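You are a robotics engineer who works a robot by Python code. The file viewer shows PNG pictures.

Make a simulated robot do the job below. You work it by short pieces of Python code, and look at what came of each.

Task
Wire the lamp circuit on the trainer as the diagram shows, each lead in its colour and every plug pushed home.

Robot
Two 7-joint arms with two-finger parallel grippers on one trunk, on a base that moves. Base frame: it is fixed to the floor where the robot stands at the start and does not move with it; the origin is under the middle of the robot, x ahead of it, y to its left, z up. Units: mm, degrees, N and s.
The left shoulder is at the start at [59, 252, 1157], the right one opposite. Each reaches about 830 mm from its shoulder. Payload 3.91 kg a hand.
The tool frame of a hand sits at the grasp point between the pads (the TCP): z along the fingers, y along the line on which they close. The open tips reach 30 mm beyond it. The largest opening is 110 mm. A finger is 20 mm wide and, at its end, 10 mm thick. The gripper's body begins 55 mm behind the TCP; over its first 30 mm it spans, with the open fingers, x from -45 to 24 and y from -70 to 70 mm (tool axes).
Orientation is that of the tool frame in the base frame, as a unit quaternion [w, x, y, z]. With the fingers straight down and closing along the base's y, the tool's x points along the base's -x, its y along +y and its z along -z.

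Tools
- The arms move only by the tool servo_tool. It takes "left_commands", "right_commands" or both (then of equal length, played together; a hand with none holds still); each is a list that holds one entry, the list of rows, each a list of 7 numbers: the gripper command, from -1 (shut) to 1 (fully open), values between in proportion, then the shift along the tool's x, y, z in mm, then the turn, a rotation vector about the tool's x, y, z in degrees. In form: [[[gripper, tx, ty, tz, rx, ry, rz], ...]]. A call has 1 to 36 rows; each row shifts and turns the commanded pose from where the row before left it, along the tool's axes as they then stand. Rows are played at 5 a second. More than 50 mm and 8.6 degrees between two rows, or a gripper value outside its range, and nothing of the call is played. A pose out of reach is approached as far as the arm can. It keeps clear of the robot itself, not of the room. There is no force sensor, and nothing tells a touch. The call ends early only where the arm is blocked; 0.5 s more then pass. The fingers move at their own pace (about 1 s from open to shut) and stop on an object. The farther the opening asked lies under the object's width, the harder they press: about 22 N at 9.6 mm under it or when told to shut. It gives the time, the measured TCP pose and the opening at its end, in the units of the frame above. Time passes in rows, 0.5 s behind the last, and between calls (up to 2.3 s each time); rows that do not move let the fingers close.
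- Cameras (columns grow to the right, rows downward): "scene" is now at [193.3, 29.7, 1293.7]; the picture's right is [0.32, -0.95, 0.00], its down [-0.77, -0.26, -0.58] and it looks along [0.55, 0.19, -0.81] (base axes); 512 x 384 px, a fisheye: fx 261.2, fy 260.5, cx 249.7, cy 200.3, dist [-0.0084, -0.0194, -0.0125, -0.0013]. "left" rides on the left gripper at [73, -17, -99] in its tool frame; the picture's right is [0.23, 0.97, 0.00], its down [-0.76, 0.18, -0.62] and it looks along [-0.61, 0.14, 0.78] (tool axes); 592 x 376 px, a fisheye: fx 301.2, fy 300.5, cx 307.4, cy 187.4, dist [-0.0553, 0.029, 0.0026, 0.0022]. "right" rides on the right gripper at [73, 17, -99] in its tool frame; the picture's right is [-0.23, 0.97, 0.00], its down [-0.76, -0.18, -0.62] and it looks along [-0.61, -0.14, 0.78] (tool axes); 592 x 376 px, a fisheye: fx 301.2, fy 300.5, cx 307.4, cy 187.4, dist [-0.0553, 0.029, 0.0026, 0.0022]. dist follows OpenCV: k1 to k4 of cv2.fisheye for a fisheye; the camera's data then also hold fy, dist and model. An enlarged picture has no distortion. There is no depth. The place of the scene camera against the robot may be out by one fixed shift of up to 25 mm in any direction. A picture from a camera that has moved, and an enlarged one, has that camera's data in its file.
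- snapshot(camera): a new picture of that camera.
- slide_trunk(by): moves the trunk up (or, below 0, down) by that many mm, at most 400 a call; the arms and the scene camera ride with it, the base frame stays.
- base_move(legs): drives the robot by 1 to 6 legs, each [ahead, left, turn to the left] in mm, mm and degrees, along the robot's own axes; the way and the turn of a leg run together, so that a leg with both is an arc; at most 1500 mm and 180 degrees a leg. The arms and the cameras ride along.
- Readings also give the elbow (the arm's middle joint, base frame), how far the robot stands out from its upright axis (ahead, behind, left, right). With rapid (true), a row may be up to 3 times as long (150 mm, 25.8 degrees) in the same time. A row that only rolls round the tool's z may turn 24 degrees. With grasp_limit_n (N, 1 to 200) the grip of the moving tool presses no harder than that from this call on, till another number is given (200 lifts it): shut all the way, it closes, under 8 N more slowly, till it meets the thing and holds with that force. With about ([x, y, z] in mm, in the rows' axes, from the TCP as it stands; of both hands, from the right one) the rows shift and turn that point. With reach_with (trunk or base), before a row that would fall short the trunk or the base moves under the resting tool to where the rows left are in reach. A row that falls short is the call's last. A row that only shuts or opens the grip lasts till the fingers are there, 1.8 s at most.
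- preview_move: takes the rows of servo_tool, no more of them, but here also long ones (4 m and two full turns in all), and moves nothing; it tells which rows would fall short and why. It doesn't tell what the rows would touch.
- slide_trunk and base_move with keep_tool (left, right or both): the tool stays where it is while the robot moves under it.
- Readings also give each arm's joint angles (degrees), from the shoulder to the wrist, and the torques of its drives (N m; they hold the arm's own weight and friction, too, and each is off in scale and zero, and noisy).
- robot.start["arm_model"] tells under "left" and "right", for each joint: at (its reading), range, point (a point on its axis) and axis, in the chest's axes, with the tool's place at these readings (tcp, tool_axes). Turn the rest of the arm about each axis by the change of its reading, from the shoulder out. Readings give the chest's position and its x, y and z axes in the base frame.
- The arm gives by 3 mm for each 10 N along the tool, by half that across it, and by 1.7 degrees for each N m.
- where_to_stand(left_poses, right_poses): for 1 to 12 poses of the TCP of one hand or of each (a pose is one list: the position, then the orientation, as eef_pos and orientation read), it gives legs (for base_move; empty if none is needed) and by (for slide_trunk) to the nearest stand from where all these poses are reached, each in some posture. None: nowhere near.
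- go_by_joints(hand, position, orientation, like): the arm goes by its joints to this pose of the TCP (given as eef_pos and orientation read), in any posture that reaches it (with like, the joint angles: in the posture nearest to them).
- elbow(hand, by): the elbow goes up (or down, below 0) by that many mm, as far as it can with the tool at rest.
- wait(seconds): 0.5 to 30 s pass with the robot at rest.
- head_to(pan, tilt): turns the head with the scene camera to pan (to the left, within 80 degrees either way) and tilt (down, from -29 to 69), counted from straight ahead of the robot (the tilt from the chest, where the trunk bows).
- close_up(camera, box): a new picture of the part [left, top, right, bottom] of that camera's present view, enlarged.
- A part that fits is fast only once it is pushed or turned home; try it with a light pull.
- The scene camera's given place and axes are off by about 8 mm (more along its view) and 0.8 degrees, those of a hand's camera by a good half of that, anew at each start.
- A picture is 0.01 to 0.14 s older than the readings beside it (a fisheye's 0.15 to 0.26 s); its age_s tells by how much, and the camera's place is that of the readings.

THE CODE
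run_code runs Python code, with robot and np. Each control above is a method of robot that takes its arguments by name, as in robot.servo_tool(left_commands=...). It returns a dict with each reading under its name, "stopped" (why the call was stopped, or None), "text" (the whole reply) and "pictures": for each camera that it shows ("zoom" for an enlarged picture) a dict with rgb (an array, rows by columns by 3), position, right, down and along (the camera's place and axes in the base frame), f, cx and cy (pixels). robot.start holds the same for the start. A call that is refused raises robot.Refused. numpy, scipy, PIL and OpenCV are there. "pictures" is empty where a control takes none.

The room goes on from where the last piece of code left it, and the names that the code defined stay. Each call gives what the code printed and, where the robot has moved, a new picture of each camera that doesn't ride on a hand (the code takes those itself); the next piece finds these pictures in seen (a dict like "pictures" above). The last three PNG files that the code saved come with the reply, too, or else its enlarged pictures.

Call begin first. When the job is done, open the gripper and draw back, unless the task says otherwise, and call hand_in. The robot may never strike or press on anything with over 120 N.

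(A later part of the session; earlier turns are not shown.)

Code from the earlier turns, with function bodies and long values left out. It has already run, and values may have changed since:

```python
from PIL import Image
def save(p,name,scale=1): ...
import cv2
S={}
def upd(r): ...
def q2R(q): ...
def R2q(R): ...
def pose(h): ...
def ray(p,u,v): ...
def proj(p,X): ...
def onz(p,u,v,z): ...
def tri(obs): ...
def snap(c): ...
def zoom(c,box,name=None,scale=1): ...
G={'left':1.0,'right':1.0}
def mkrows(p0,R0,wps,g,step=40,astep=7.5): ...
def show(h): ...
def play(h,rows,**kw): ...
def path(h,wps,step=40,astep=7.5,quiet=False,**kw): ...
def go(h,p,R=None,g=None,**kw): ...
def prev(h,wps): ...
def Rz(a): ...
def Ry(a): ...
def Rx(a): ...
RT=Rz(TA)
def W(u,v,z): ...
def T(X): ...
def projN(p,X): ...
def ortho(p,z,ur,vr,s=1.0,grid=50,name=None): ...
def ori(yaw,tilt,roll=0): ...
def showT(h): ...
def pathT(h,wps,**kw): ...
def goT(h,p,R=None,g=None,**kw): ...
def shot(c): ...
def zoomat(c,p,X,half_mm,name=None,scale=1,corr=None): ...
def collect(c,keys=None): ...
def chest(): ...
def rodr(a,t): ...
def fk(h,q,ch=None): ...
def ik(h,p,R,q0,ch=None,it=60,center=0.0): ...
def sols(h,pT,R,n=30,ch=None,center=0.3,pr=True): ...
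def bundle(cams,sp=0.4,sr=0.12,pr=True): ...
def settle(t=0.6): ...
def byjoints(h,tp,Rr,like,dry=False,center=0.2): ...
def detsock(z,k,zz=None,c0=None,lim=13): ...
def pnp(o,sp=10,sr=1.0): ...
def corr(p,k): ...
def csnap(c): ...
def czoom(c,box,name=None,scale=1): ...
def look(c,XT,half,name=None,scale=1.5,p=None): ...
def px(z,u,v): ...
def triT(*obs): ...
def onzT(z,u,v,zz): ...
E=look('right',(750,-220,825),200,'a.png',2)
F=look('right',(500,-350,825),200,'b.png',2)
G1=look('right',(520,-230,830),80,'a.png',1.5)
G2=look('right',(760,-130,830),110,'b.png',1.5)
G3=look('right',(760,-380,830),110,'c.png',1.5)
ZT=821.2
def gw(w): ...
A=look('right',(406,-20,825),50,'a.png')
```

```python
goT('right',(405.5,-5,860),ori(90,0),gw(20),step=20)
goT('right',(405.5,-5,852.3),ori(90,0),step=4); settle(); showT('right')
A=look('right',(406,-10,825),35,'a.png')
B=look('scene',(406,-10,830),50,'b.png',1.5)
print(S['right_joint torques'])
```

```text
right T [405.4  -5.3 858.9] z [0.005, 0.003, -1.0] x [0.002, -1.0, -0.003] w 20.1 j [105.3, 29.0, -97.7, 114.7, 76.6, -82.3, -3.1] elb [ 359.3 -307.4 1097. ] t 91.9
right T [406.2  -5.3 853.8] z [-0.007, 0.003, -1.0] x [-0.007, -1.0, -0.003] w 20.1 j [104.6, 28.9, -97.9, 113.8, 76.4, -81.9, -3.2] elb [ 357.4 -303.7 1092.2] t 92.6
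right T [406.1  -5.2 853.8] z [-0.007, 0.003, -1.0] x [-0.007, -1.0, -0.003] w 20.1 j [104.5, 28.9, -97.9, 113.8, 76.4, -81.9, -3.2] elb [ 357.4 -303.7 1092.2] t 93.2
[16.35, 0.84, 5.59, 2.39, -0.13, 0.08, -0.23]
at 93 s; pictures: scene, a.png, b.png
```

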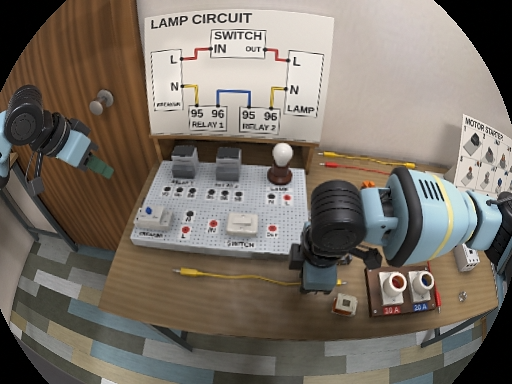

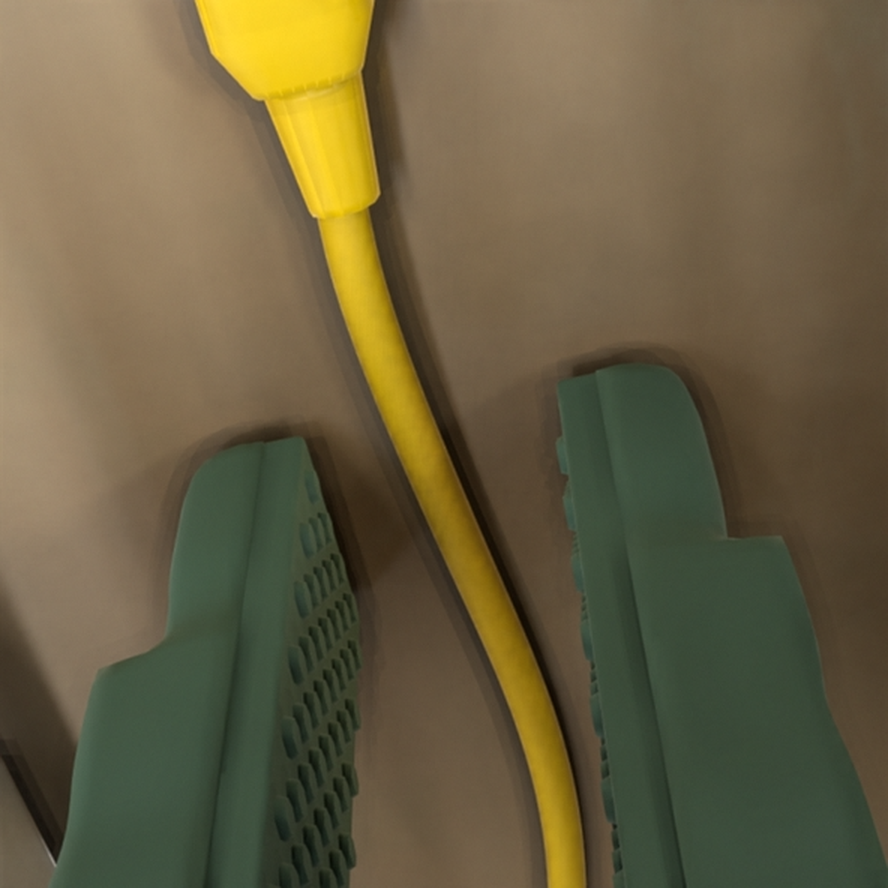

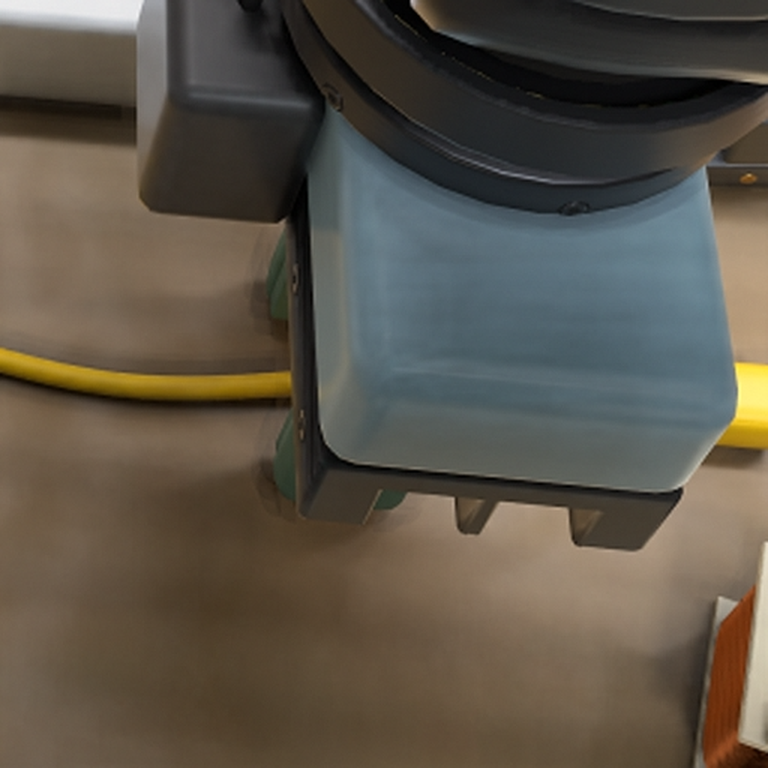

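```python
def rel(h,d,g=None,step=10,wait=0,quiet=False,**kw):
    p,R=pose(h); r=path(h,[(p+RT@np.array(d,float),R,g)],step=step,quiet=True,**kw)
    if wait: settle(wait)
    if not quiet: showT(h)
    return r
def grip(h,g,n=1,**kw):
    G[h]=g; r=play(h,[[g,0,0,0,0,0,0]]*n,**kw); print('width',S[h+'_gripper_width']); return r
rel('right',(0,0,-1.5)); print(S['right_joint torques'])
grip('right',-1,3)
rel('right',(0,0,50),wait=0.6)
A=look('right',(406,-20,870),60,'a.png')
B=look('scene',(406,60,850),170,'b.png',2)
```

```text
right T [405.8  -4.4 850.9] z [-0.003, 0.001, -1.0] x [-0.005, -1.0, -0.001] w 20.1 j [105.6, 28.7, -99.0, 113.9, 76.8, -81.0, -2.9] elb [ 362.9 -303.6 1097.7] t 93.8
[15.83, 1.17, 5.53, 2.26, -0.23, 0.18, -0.22]
width 3.0
right T [404.5  -4.5 900.6] z [-0.003, 0.001, -1.0] x [-0.005, -1.0, -0.001] w 3.0 j [109.7, 29.4, -94.9, 116.5, 82.5, -85.3, -2.2] elb [ 365.2 -309.2 1120.6] t 96.7
at 97 s; pictures: scene, a.png, b.png
```

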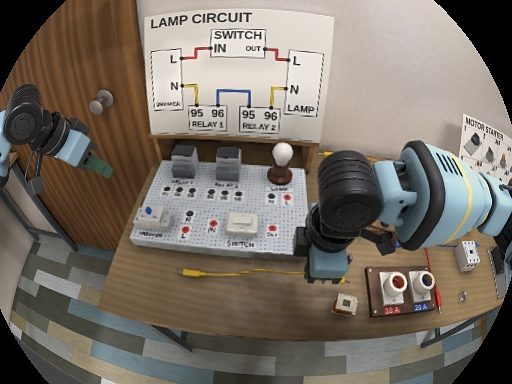

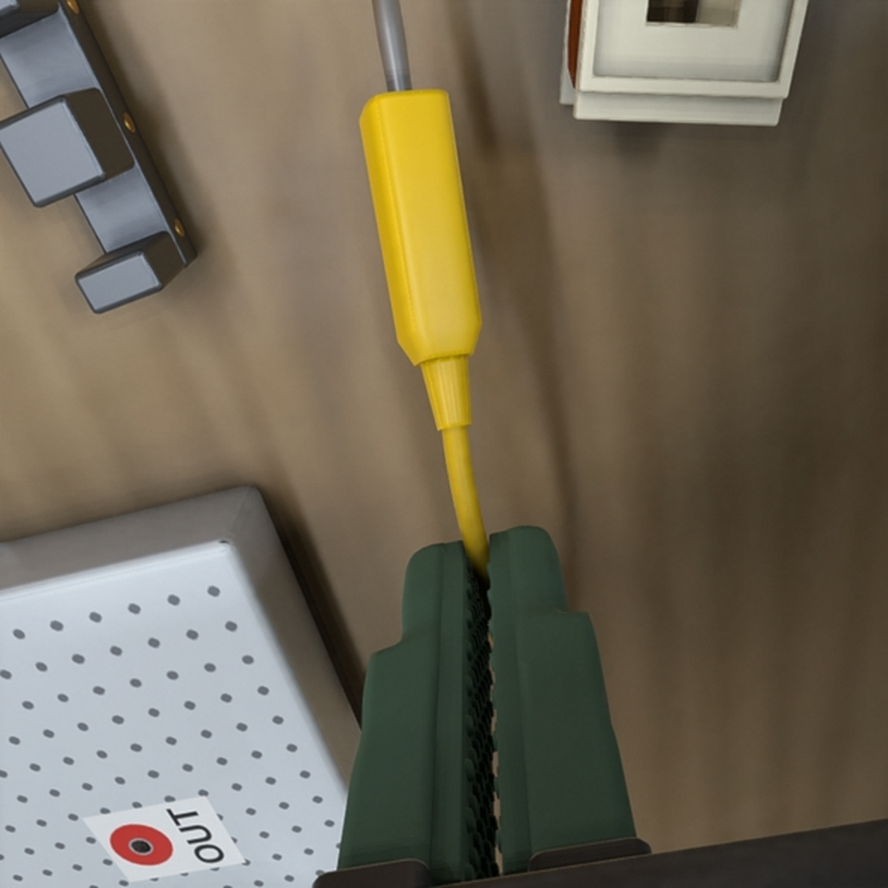

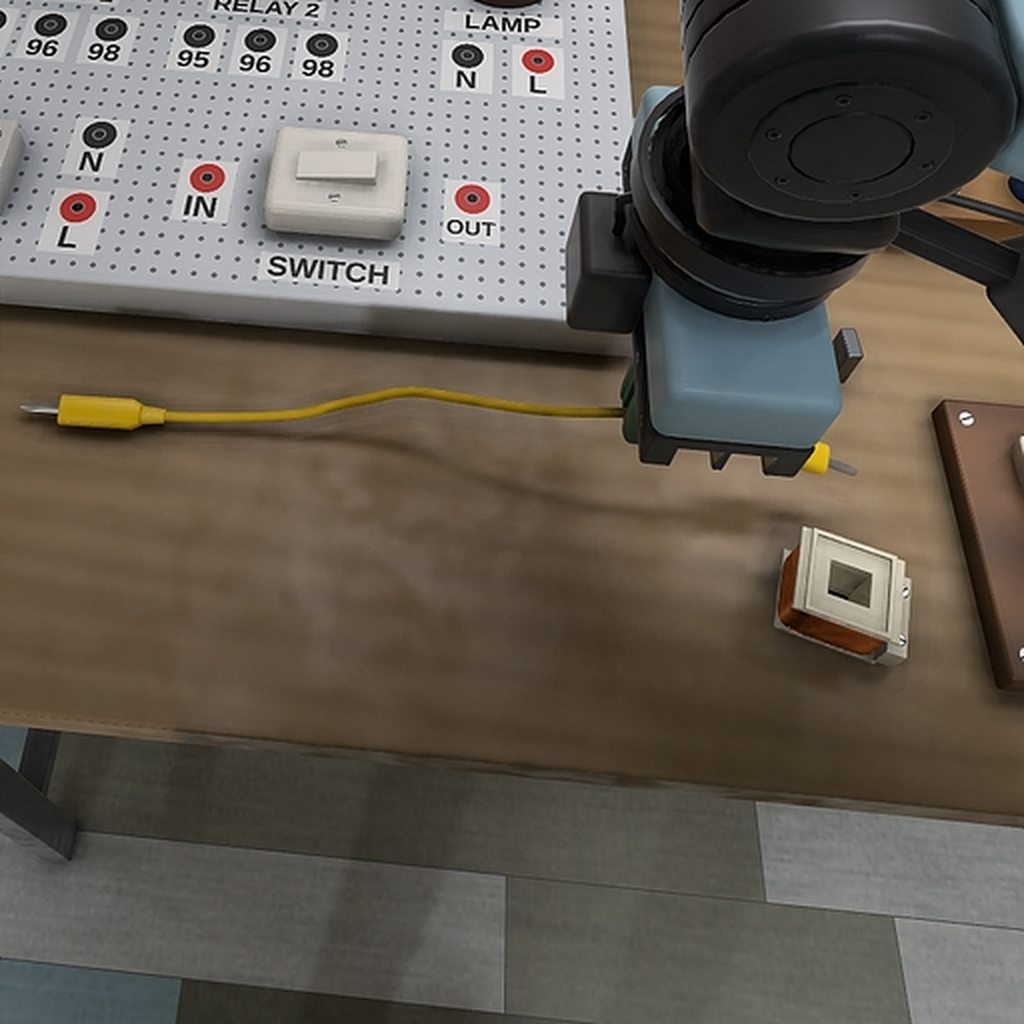

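```python
pathT('right',[((408,20,980),ori(90,0)),((412,90,1060),ori(90,10)),((415,110,1110),ori(90,20))],step=15); settle(1.5)
sols('left',(420,300,950),ori(-70,50),n=10)
B=look('scene',(415,140,1000),200,'b.png',2)
pl=csnap('left'); save(pl,'l.png',1.6)
```

```text
right T [ 415.5  110.6 1110.7] z [-0.005, 0.336, -0.942] x [0.001, -0.942, -0.336] w 3.0 j [122.3, 17.9, -74.2, 104.4, 102.0, -85.9, -1.0] elb [ 382.9 -247.6 1200.8] t 101.3
left (420, 300, 950)
    [ 93.  78. -82. 128. -76.  37. 146.] margin 16 elbow [ 153.  651. 1120.]
    [ 40.  60. -17. 128.  90. -62. -30.] margin 16 elbow [132. 617. 994.]
    [ 43.  65. -23. 128. -88.  57. 150.] margin 16 elbow [ 134.  628. 1017.]
    [148. -19. 145. 128. 100.  88.  12.] margin 2 elbow [ 341.  240. 1308.]
at 103 s; pictures: scene, b.png, l.png
```

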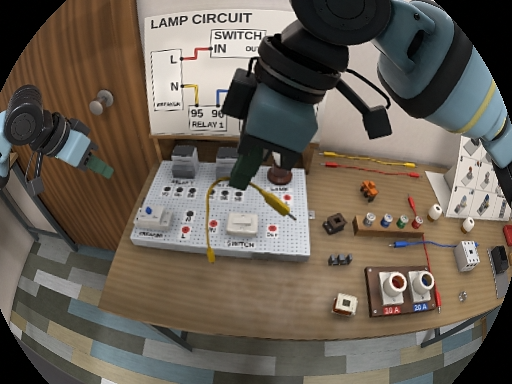

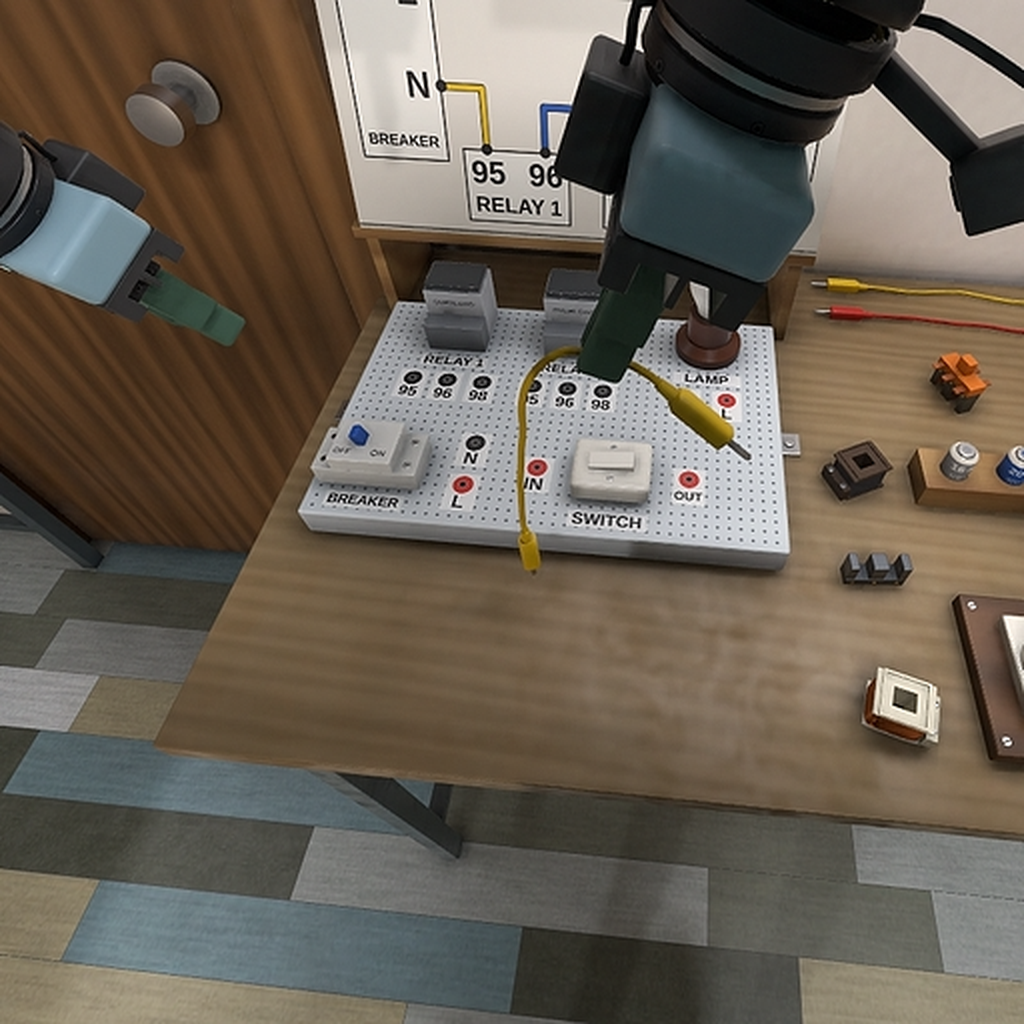

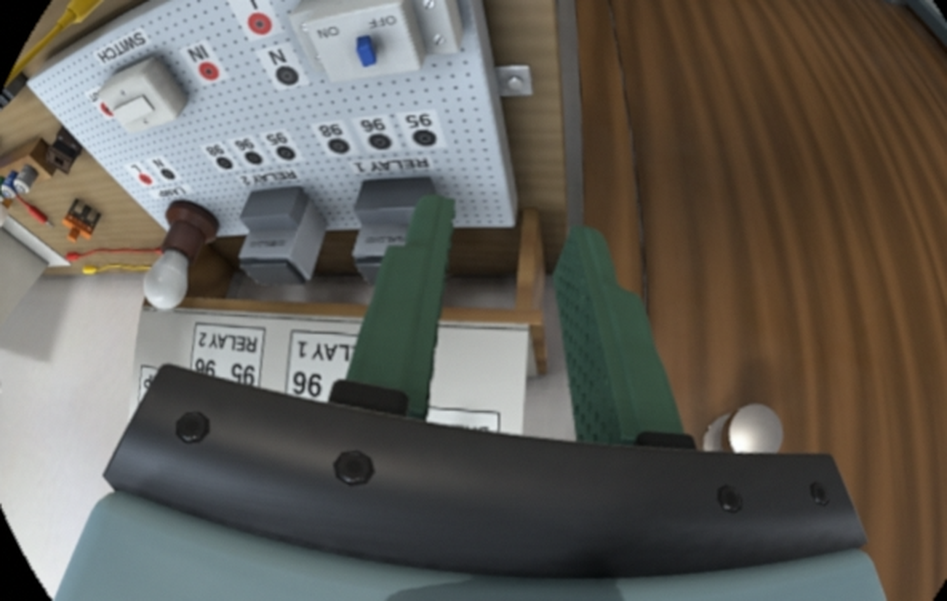

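```python
sols('right',(510,130,1150),ori(90,30),n=8)
pathT('right',[((415,110,1150),ori(90,25)),((510,130,1150),ori(90,30))],step=10)
pathT('left',[((470,330,980),ori(-20,30),gw(40)),((450,260,960),ori(-20,35))],step=25); settle(2)
pl=csnap('left'); save(pl,'l.png',1.6)
B=look('scene',(510,190,1000),150,'b.png',2)
```

```text
right (510, 130, 1150)
    [121.  14. -70.  82. 103. -83. -18.] margin 32 elbow [ 386. -223. 1199.]
right T [ 509.8  129.6 1149.9] z [0.008, 0.503, -0.864] x [0.003, -0.864, -0.503] w 3.0 j [120.0, 13.7, -69.3, 83.0, 101.8, -83.6, -18.0] elb [ 385.5 -226.7 1196.3] t 106.3
left T [449.5 257.7 960.4] z [0.536, -0.191, -0.823] x [-0.774, 0.277, -0.569] w 40.1 j [97.4, 55.7, -78.9, 136.6, 50.2, -77.5, 62.1] elb [ 264.3  591.  1097.3] t 108.4
at 111 s; pictures: scene, l.png, b.png
```

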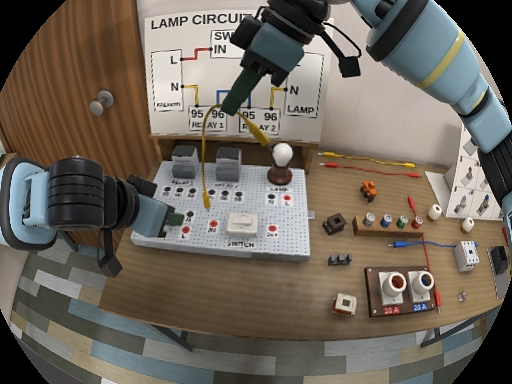

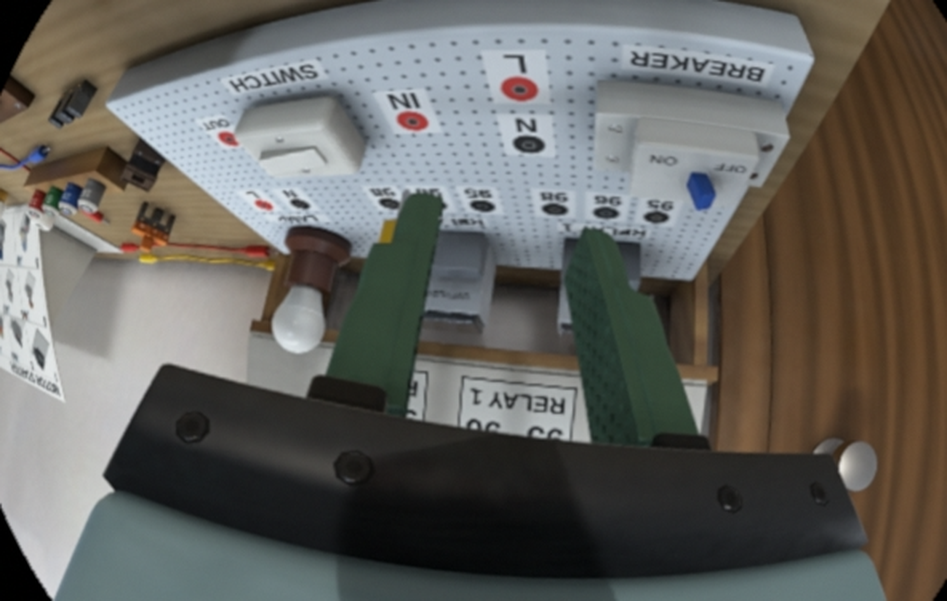

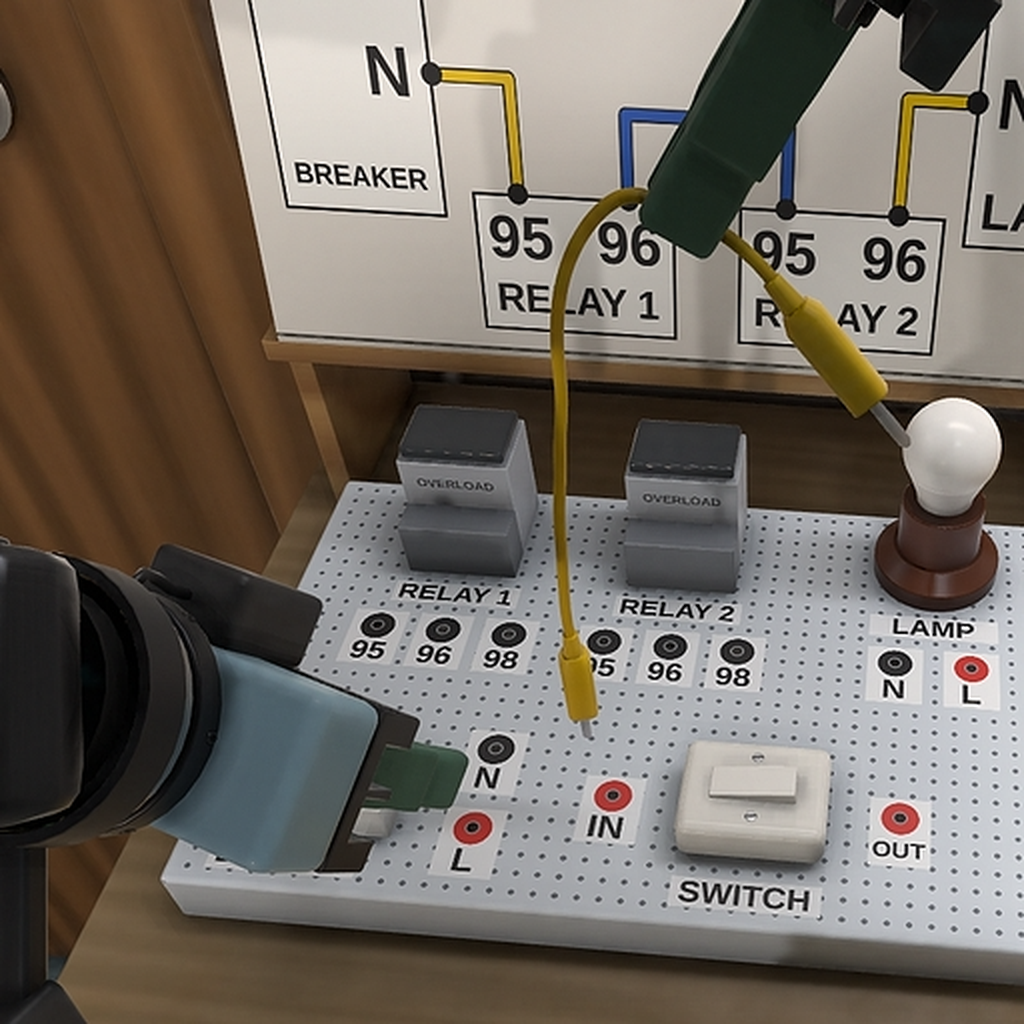

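```python
goT('left',(455,215,950),ori(-20,32),gw(70),step=20); settle(1)
A=look('left',(505,185,935),45,'a.png')
B=look('scene',(505,185,935),45,'b.png')
```

```text
left T [455.3 214.8 949.3] z [0.503, -0.18, -0.845] x [-0.795, 0.287, -0.534] w 70.2 j [97.1, 46.0, -79.8, 132.3, 49.6, -82.3, 65.3] elb [ 302.8  549.9 1081.2] t 111.7
at 113 s; pictures: scene, a.png, b.png
```

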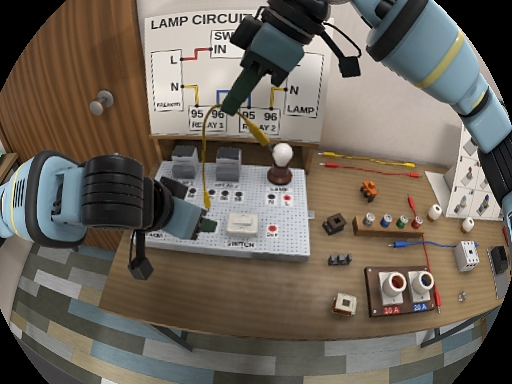

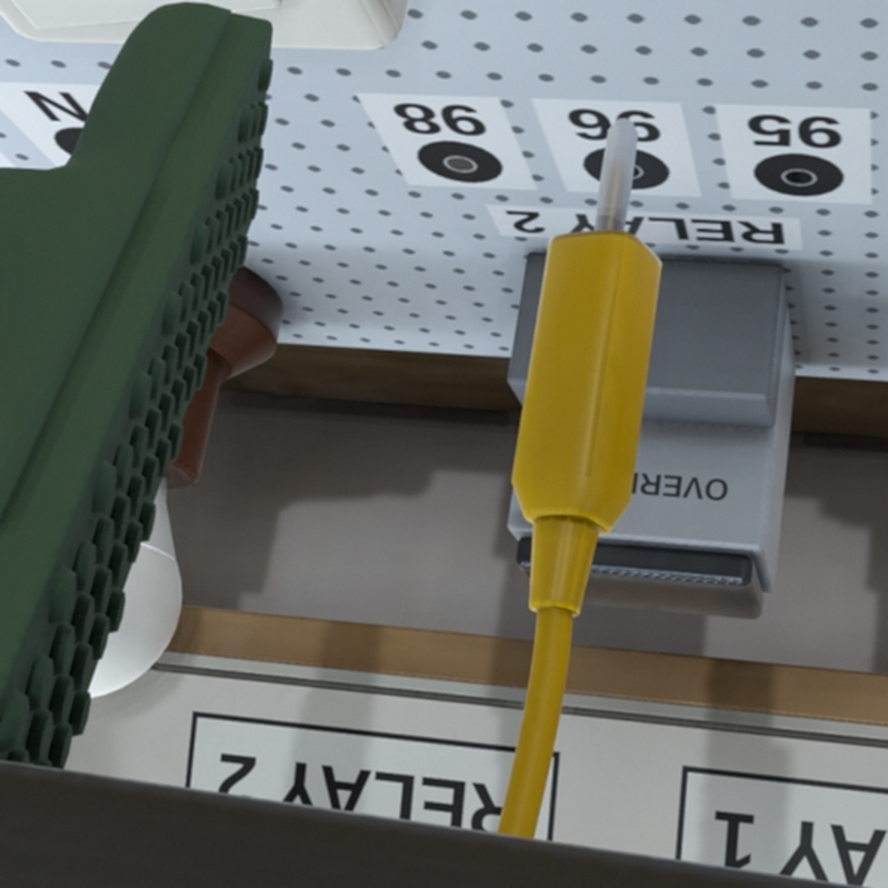

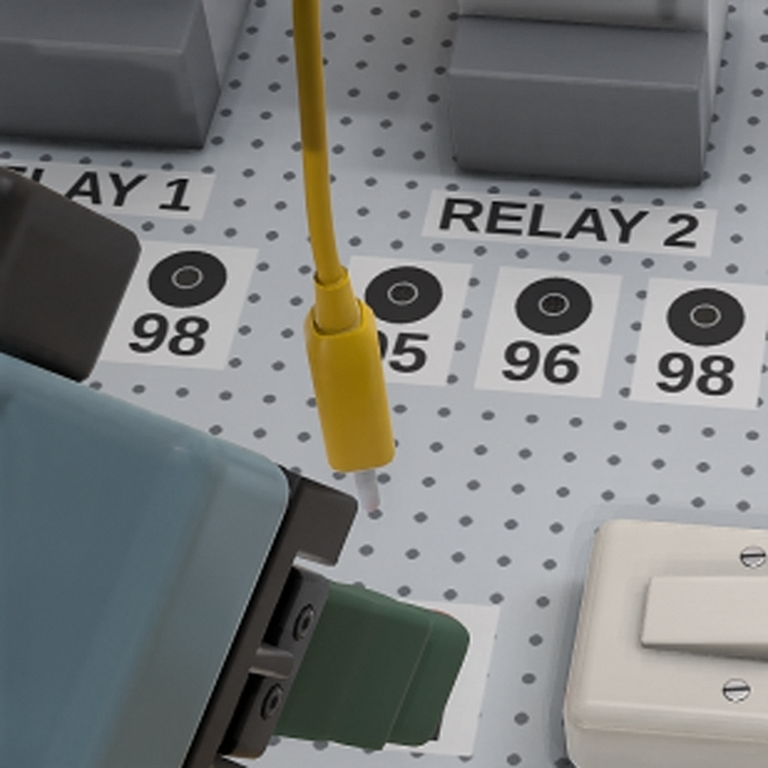

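```python
def plugframe(tip,top,yaw):
    d=np.array(tip,float)-top; d/=np.linalg.norm(d)       # toward the pin
    e=np.array([np.cos(np.radians(yaw)),np.sin(np.radians(yaw)),0]); e=e-d*(e@d); e/=np.linalg.norm(e)
    return d,e,np.cross(d,e)
def sq(h,r,n=5):
    o=[]
    for k in range(4):
        c=np.array([[1,1],[-1,1],[-1,-1],[1,-1]][k])*(h-r)
        for a in np.linspace(0,90,n): o.append(c+r*np.array([np.cos(np.radians(90*k+a)),np.sin(np.radians(90*k+a))]))
    return np.array(o)
PLUG=[[(0,sq(.8,.8)),(2,sq(1.8,1.8)),(18,sq(2,2))],[(18,sq(6,1.8)),(48,sq(6,1.8)),(52,sq(4.5,3))],[(52,sq(4,4)),(62,sq(3,3))]]
def plugpolys(z,tip,d,e,f):
    out=[]
    for part in PLUG:
        P=np.vstack([tip-d*s+np.outer(c[:,0],e)+np.outer(c[:,1],f) for s,c in part])
        uv=projN(z,P@RT.T); out.append(cv2.convexHull(uv.astype(np.float32))[:,0])
    return out
def overlay(z,tip,top,yaw,name=None,pts=[]):
    s=z.get('s',1); im=np.array(Image.fromarray(z['rgb']).resize((int(z['rgb'].shape[1]*s),int(z['rgb'].shape[0]*s)),Image.LANCZOS))
    if tip is not None:
        d,e,f=plugframe(tip,top,yaw)
        for pl in plugpolys(z,np.array(tip),d,e,f): cv2.polylines(im,[np.int32(((pl+.5)*s-.5)*16)],True,(255,0,255),1,cv2.LINE_AA,4)
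        for a,b in[(1,1),(1,-1),(-1,1),(-1,-1)]:
            uv=projN(z,np.array([tip-d*ss+5.47*(a*e+b*f) for ss in(18,48)])@RT.T); cv2.polylines(im,[np.int32(((uv+.5)*s-.5)*16)],False,(0,255,255),1,cv2.LINE_AA,4)
    for P in pts:
        uv=(projN(z,W(*P))[0]+.5)*s-.5; cv2.drawMarker(im,tuple(int(round(x)) for x in uv),(0,255,0),cv2.MARKER_CROSS,14,1)
    if name: Image.fromarray(im).save(name)
    return im
tip,e1=triT((A,623,117),(B,374,511)); top,e2=triT((A,555,607),(B,331,276))
print(tip,e1,top,e2,np.linalg.norm(tip-top))
overlay(A,tip,top,0,'a.png'); overlay(B,tip,top,0,'b.png');
```

```text
[515.2 195.  887.9] [0.8, 0.8] [515.3 195.4 950.3] [0.5, 0.5] 62.42099838359351
at 113 s; pictures: a.png, b.png
```

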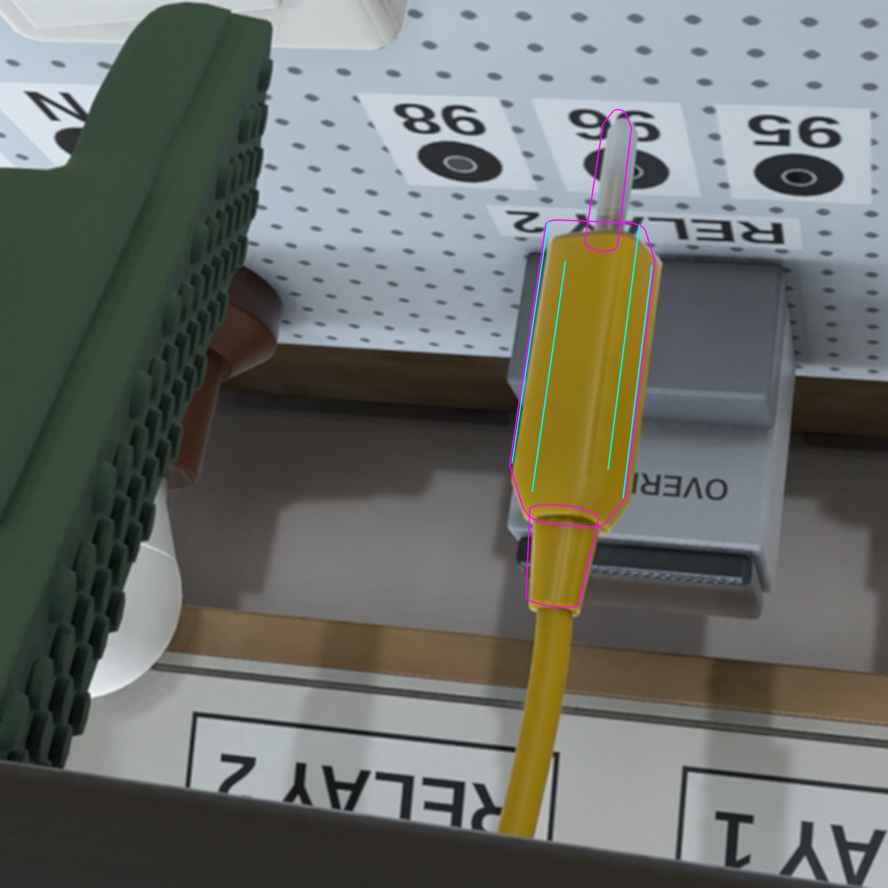

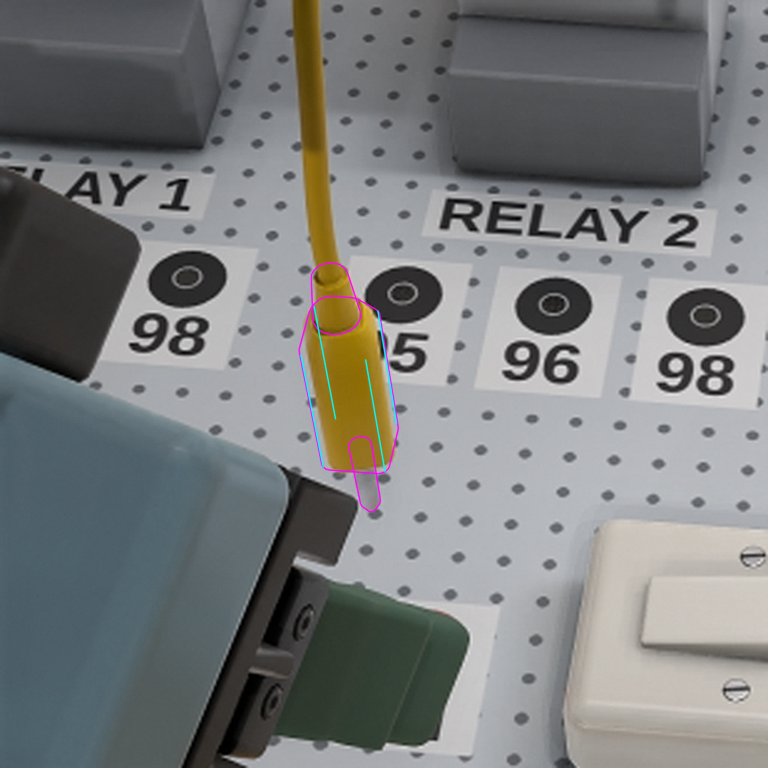

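```python
def grasp_pose(tip,top,yaw,tilt=30,s=41,zc=15):
    d,e,f=plugframe(tip,top,yaw)
    t=np.radians(tilt); zt=d*np.cos(t)+e*np.sin(t); xt=d*np.sin(t)-e*np.cos(t)
    Rt=np.stack([xt,np.cross(zt,xt),zt],1)
    return np.array(tip)-d*s-zt*zc, RT@Rt, e
def toolpt(h,XT):
    p,R=pose(h); return R.T@(W(*XT)-p)
gp,gR,e=grasp_pose(tip,top,5); print(gp)
pathT('left',[(gp-e*40,gR,gw(40)),(gp,gR)],step=12); settle(1)
A=look('left',(tip+top)/2,45,'a.png')
B=look('scene',(tip+top)/2,45,'b.png')
print(toolpt('left',tip),toolpt('left',top))
overlay(A,tip,top,10,'a.png'); overlay(B,tip,top,10,'b.png');
```

```text
[507.9 194.7 941.9]
left T [508.6 195.2 940.5] z [0.495, 0.033, -0.868] x [-0.865, -0.077, -0.496] w 39.6 j [98.8, 33.0, -79.8, 117.4, 48.4, -94.4, 84.4] elb [ 346.4  488.1 1072.2] t 114.6
[20.3 -0.4 49.4] [-10.9  -0.7  -4.7]
at 116 s; pictures: scene, a.png, b.png
```

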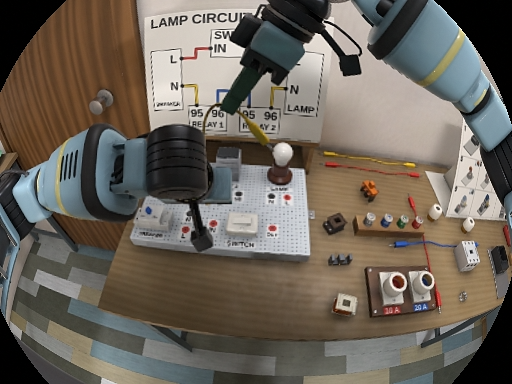

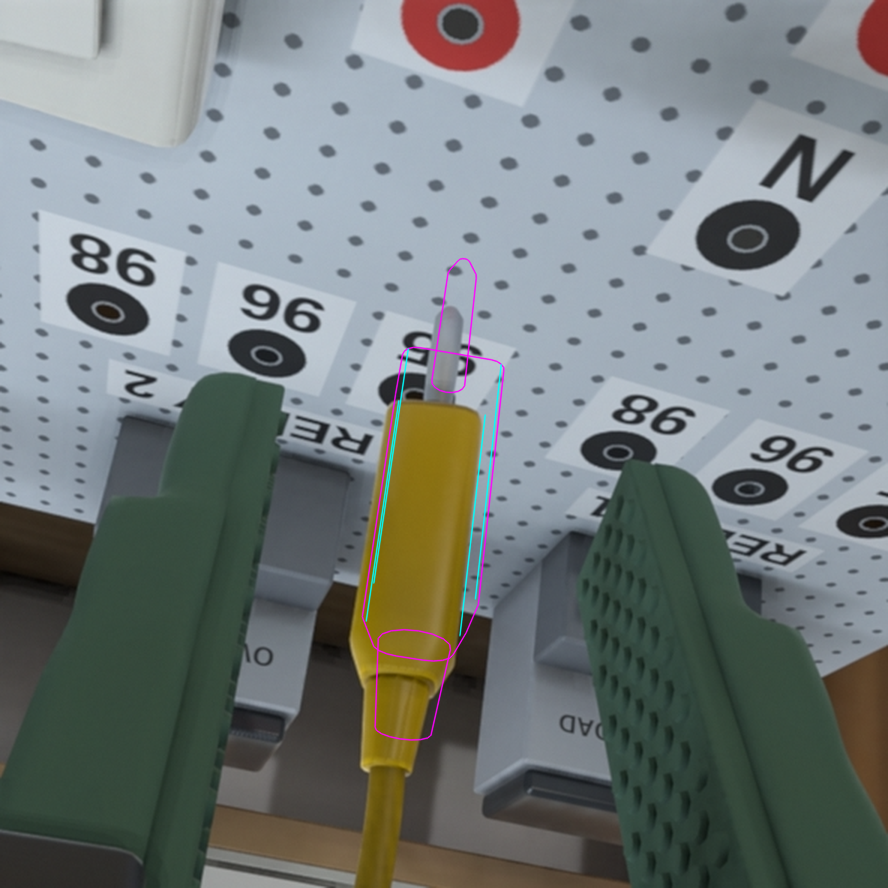

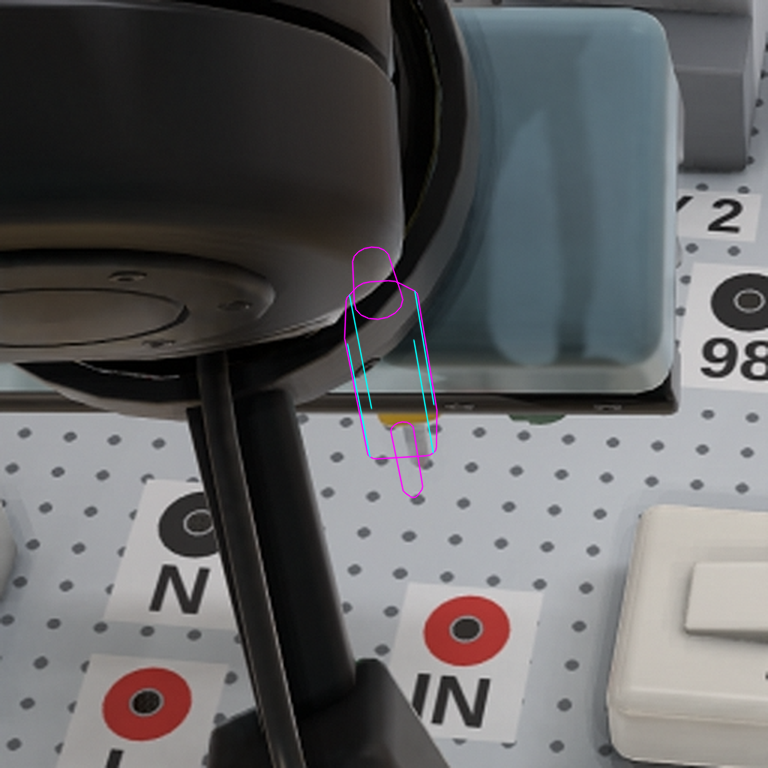

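```python
def attip(z,u,v,tip,L=62,near=None):
    # point on the ray through (u,v) at distance L from tip; the solution nearest to 'near'
    o,d=ray(*px(z,u,v)); o=T(o); d=T(d); b=d@(o-tip); c=(o-tip)@(o-tip)-L*L; disc=b*b-c
    if disc<0: print('no solution, gap',np.sqrt(c+L*L-b*b)); return o-b*d
    s=[o+d*(-b+k*np.sqrt(disc)) for k in(1,-1)]; print('cands',s)
    near=tip+[0,0,L] if near is None else near
    return min(s,key=lambda x:np.linalg.norm(x-near))
showT('right')
tip,e1=triT((A,449,307),(B,422,462)); print(tip,e1)
top=attip(A,386,768,tip); print(top); print(toolpt('left',tip),toolpt('left',top))
overlay(A,tip,top,10,'a.png');
pr_=csnap('right'); save(pr_,'r.png',1.5)
```

```text
right T [ 509.8  129.7 1149.8] z [0.008, 0.503, -0.864] x [0.003, -0.864, -0.503] w 3.0 j [121.4, 13.8, -70.2, 82.9, 102.8, -83.1, -18.0] elb [ 384.8 -223.2 1198.2] t 115.6
[520.  194.5 891.3] [0.5, 0.5]
cands [array([551.2, 202.5, 944.2]), array([518.9, 195. , 953.3])]
[518.9 195.  953.3]
[14.5 -1.3 48.8] [-15.4  -1.4  -5.5]
at 116 s; pictures: a.png, r.png
```

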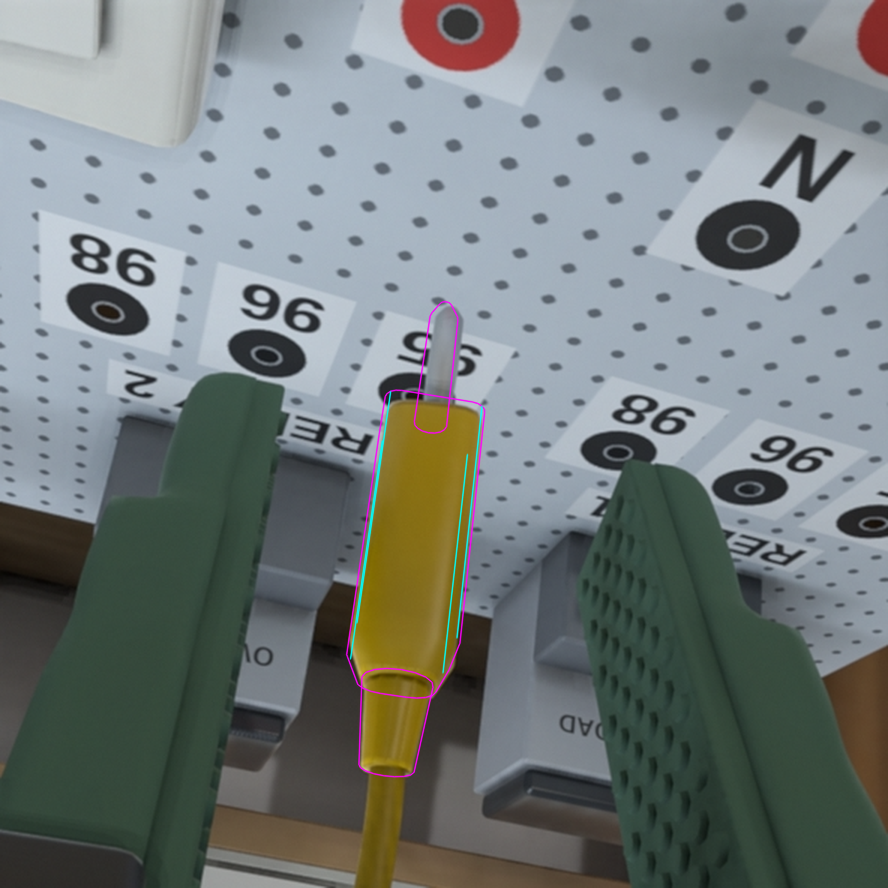

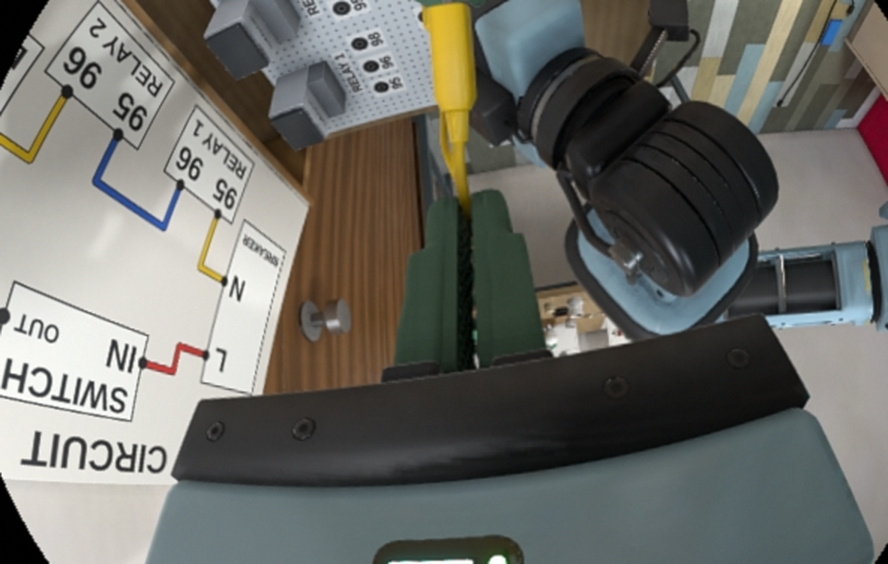

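```python
rel('left',(3.5,-1,3),wait=0.6)
A=look('left',(tip+top)/2,45,'a.png')
grip('left',gw(18)); grip('left',-1,2); settle()
showT('left')
A2=look('left',(tip+top)/2,45,'b.png')
B=look('scene',(tip+top)/2,45,'c.png')
```

```text
left T [511.5 194.3 945.4] z [0.499, 0.031, -0.866] x [-0.863, -0.078, -0.499] w 39.6 j [99.1, 32.7, -79.4, 116.8, 48.7, -94.5, 84.0] elb [ 347.8  485.4 1076.7] t 116.8
width 17.9
width 11.6
left T [511.5 194.3 945.5] z [0.499, 0.031, -0.866] x [-0.863, -0.078, -0.499] w 11.6 j [99.1, 32.7, -79.4, 116.8, 48.7, -94.5, 83.9] elb [ 347.8  485.4 1076.7] t 118.8
at 119 s; pictures: scene, a.png, b.png, c.png
```

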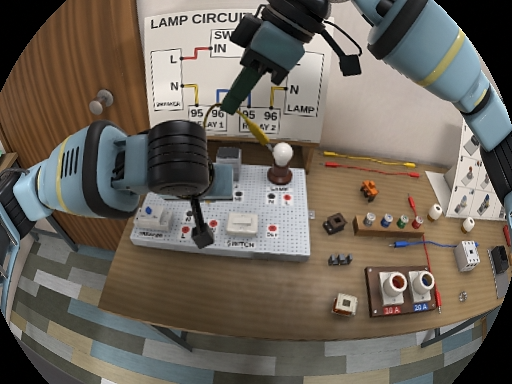

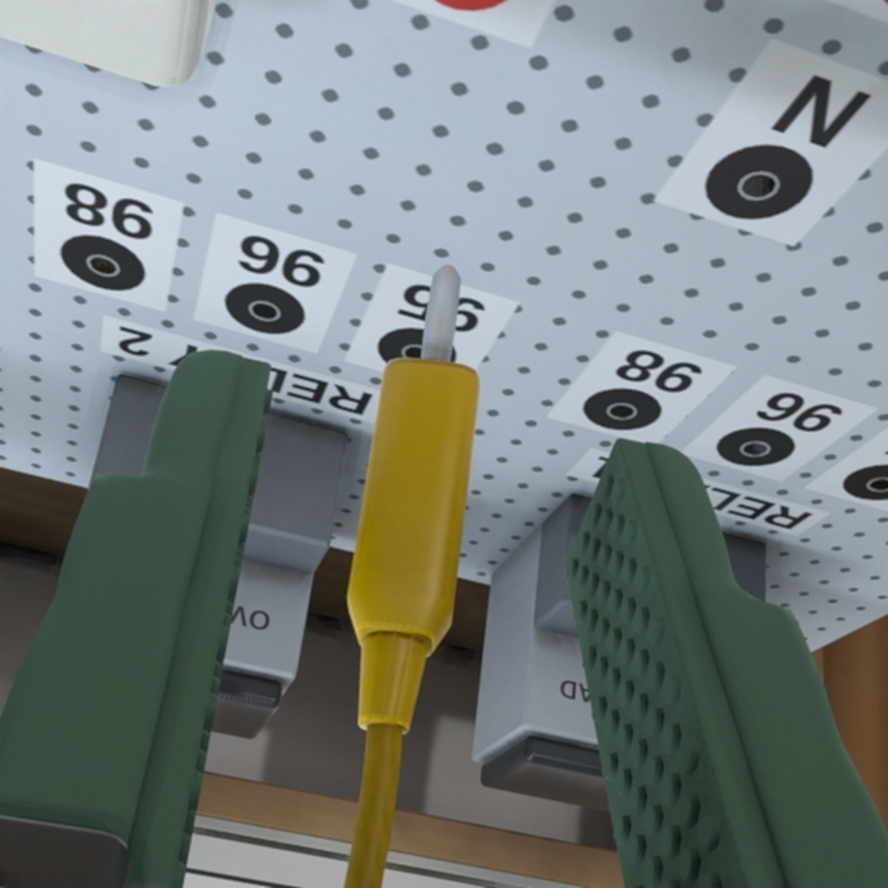

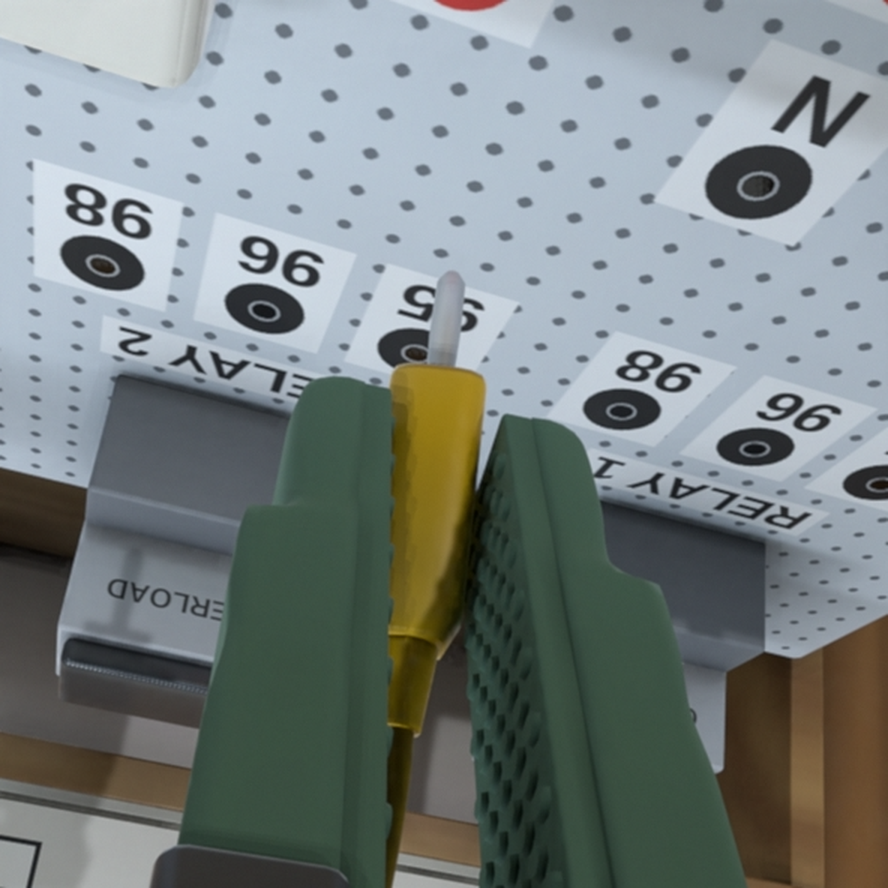

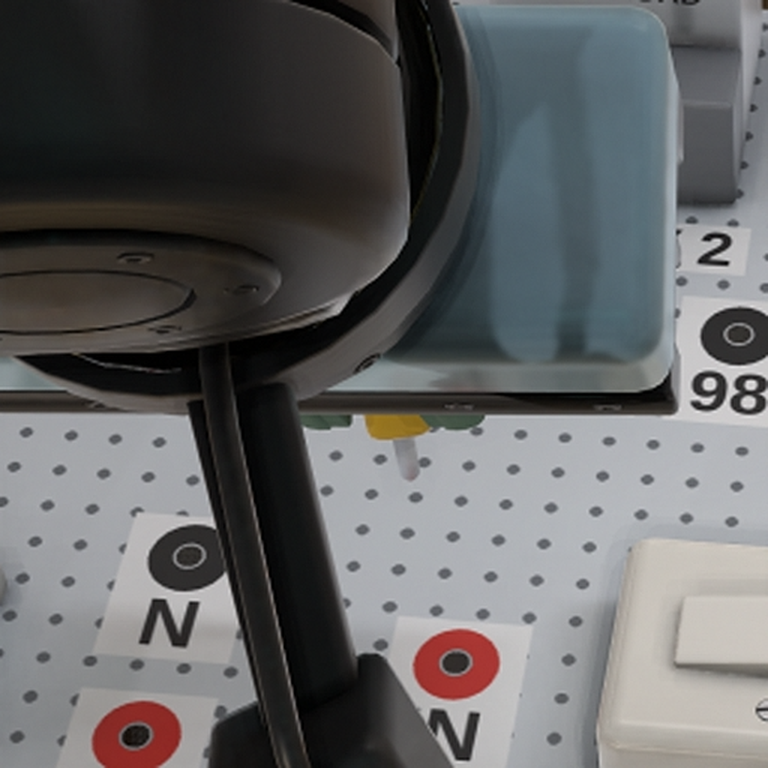

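```python
pathT('right',[((515,112,1115),ori(92,30)),((520,80,1075),ori(96,30)),((523,68,1037),ori(100,30))],step=10); settle(1)
pr_=csnap('right'); save(pr_,'r.png',1.5)
C=look('right',(519,195,915),45,'c.png')
B=look('scene',(520,130,990),130,'b.png',2)
```

```text
right T [ 521.6   68.5 1037.2] z [-0.087, 0.492, -0.866] x [0.148, -0.853, -0.5] w 3.0 j [108.8, 23.1, -72.3, 87.7, 101.1, -80.6, -36.2] elb [ 376.8 -277.5 1125.9] t 122.0
at 123 s; pictures: scene, r.png, c.png, b.png
```

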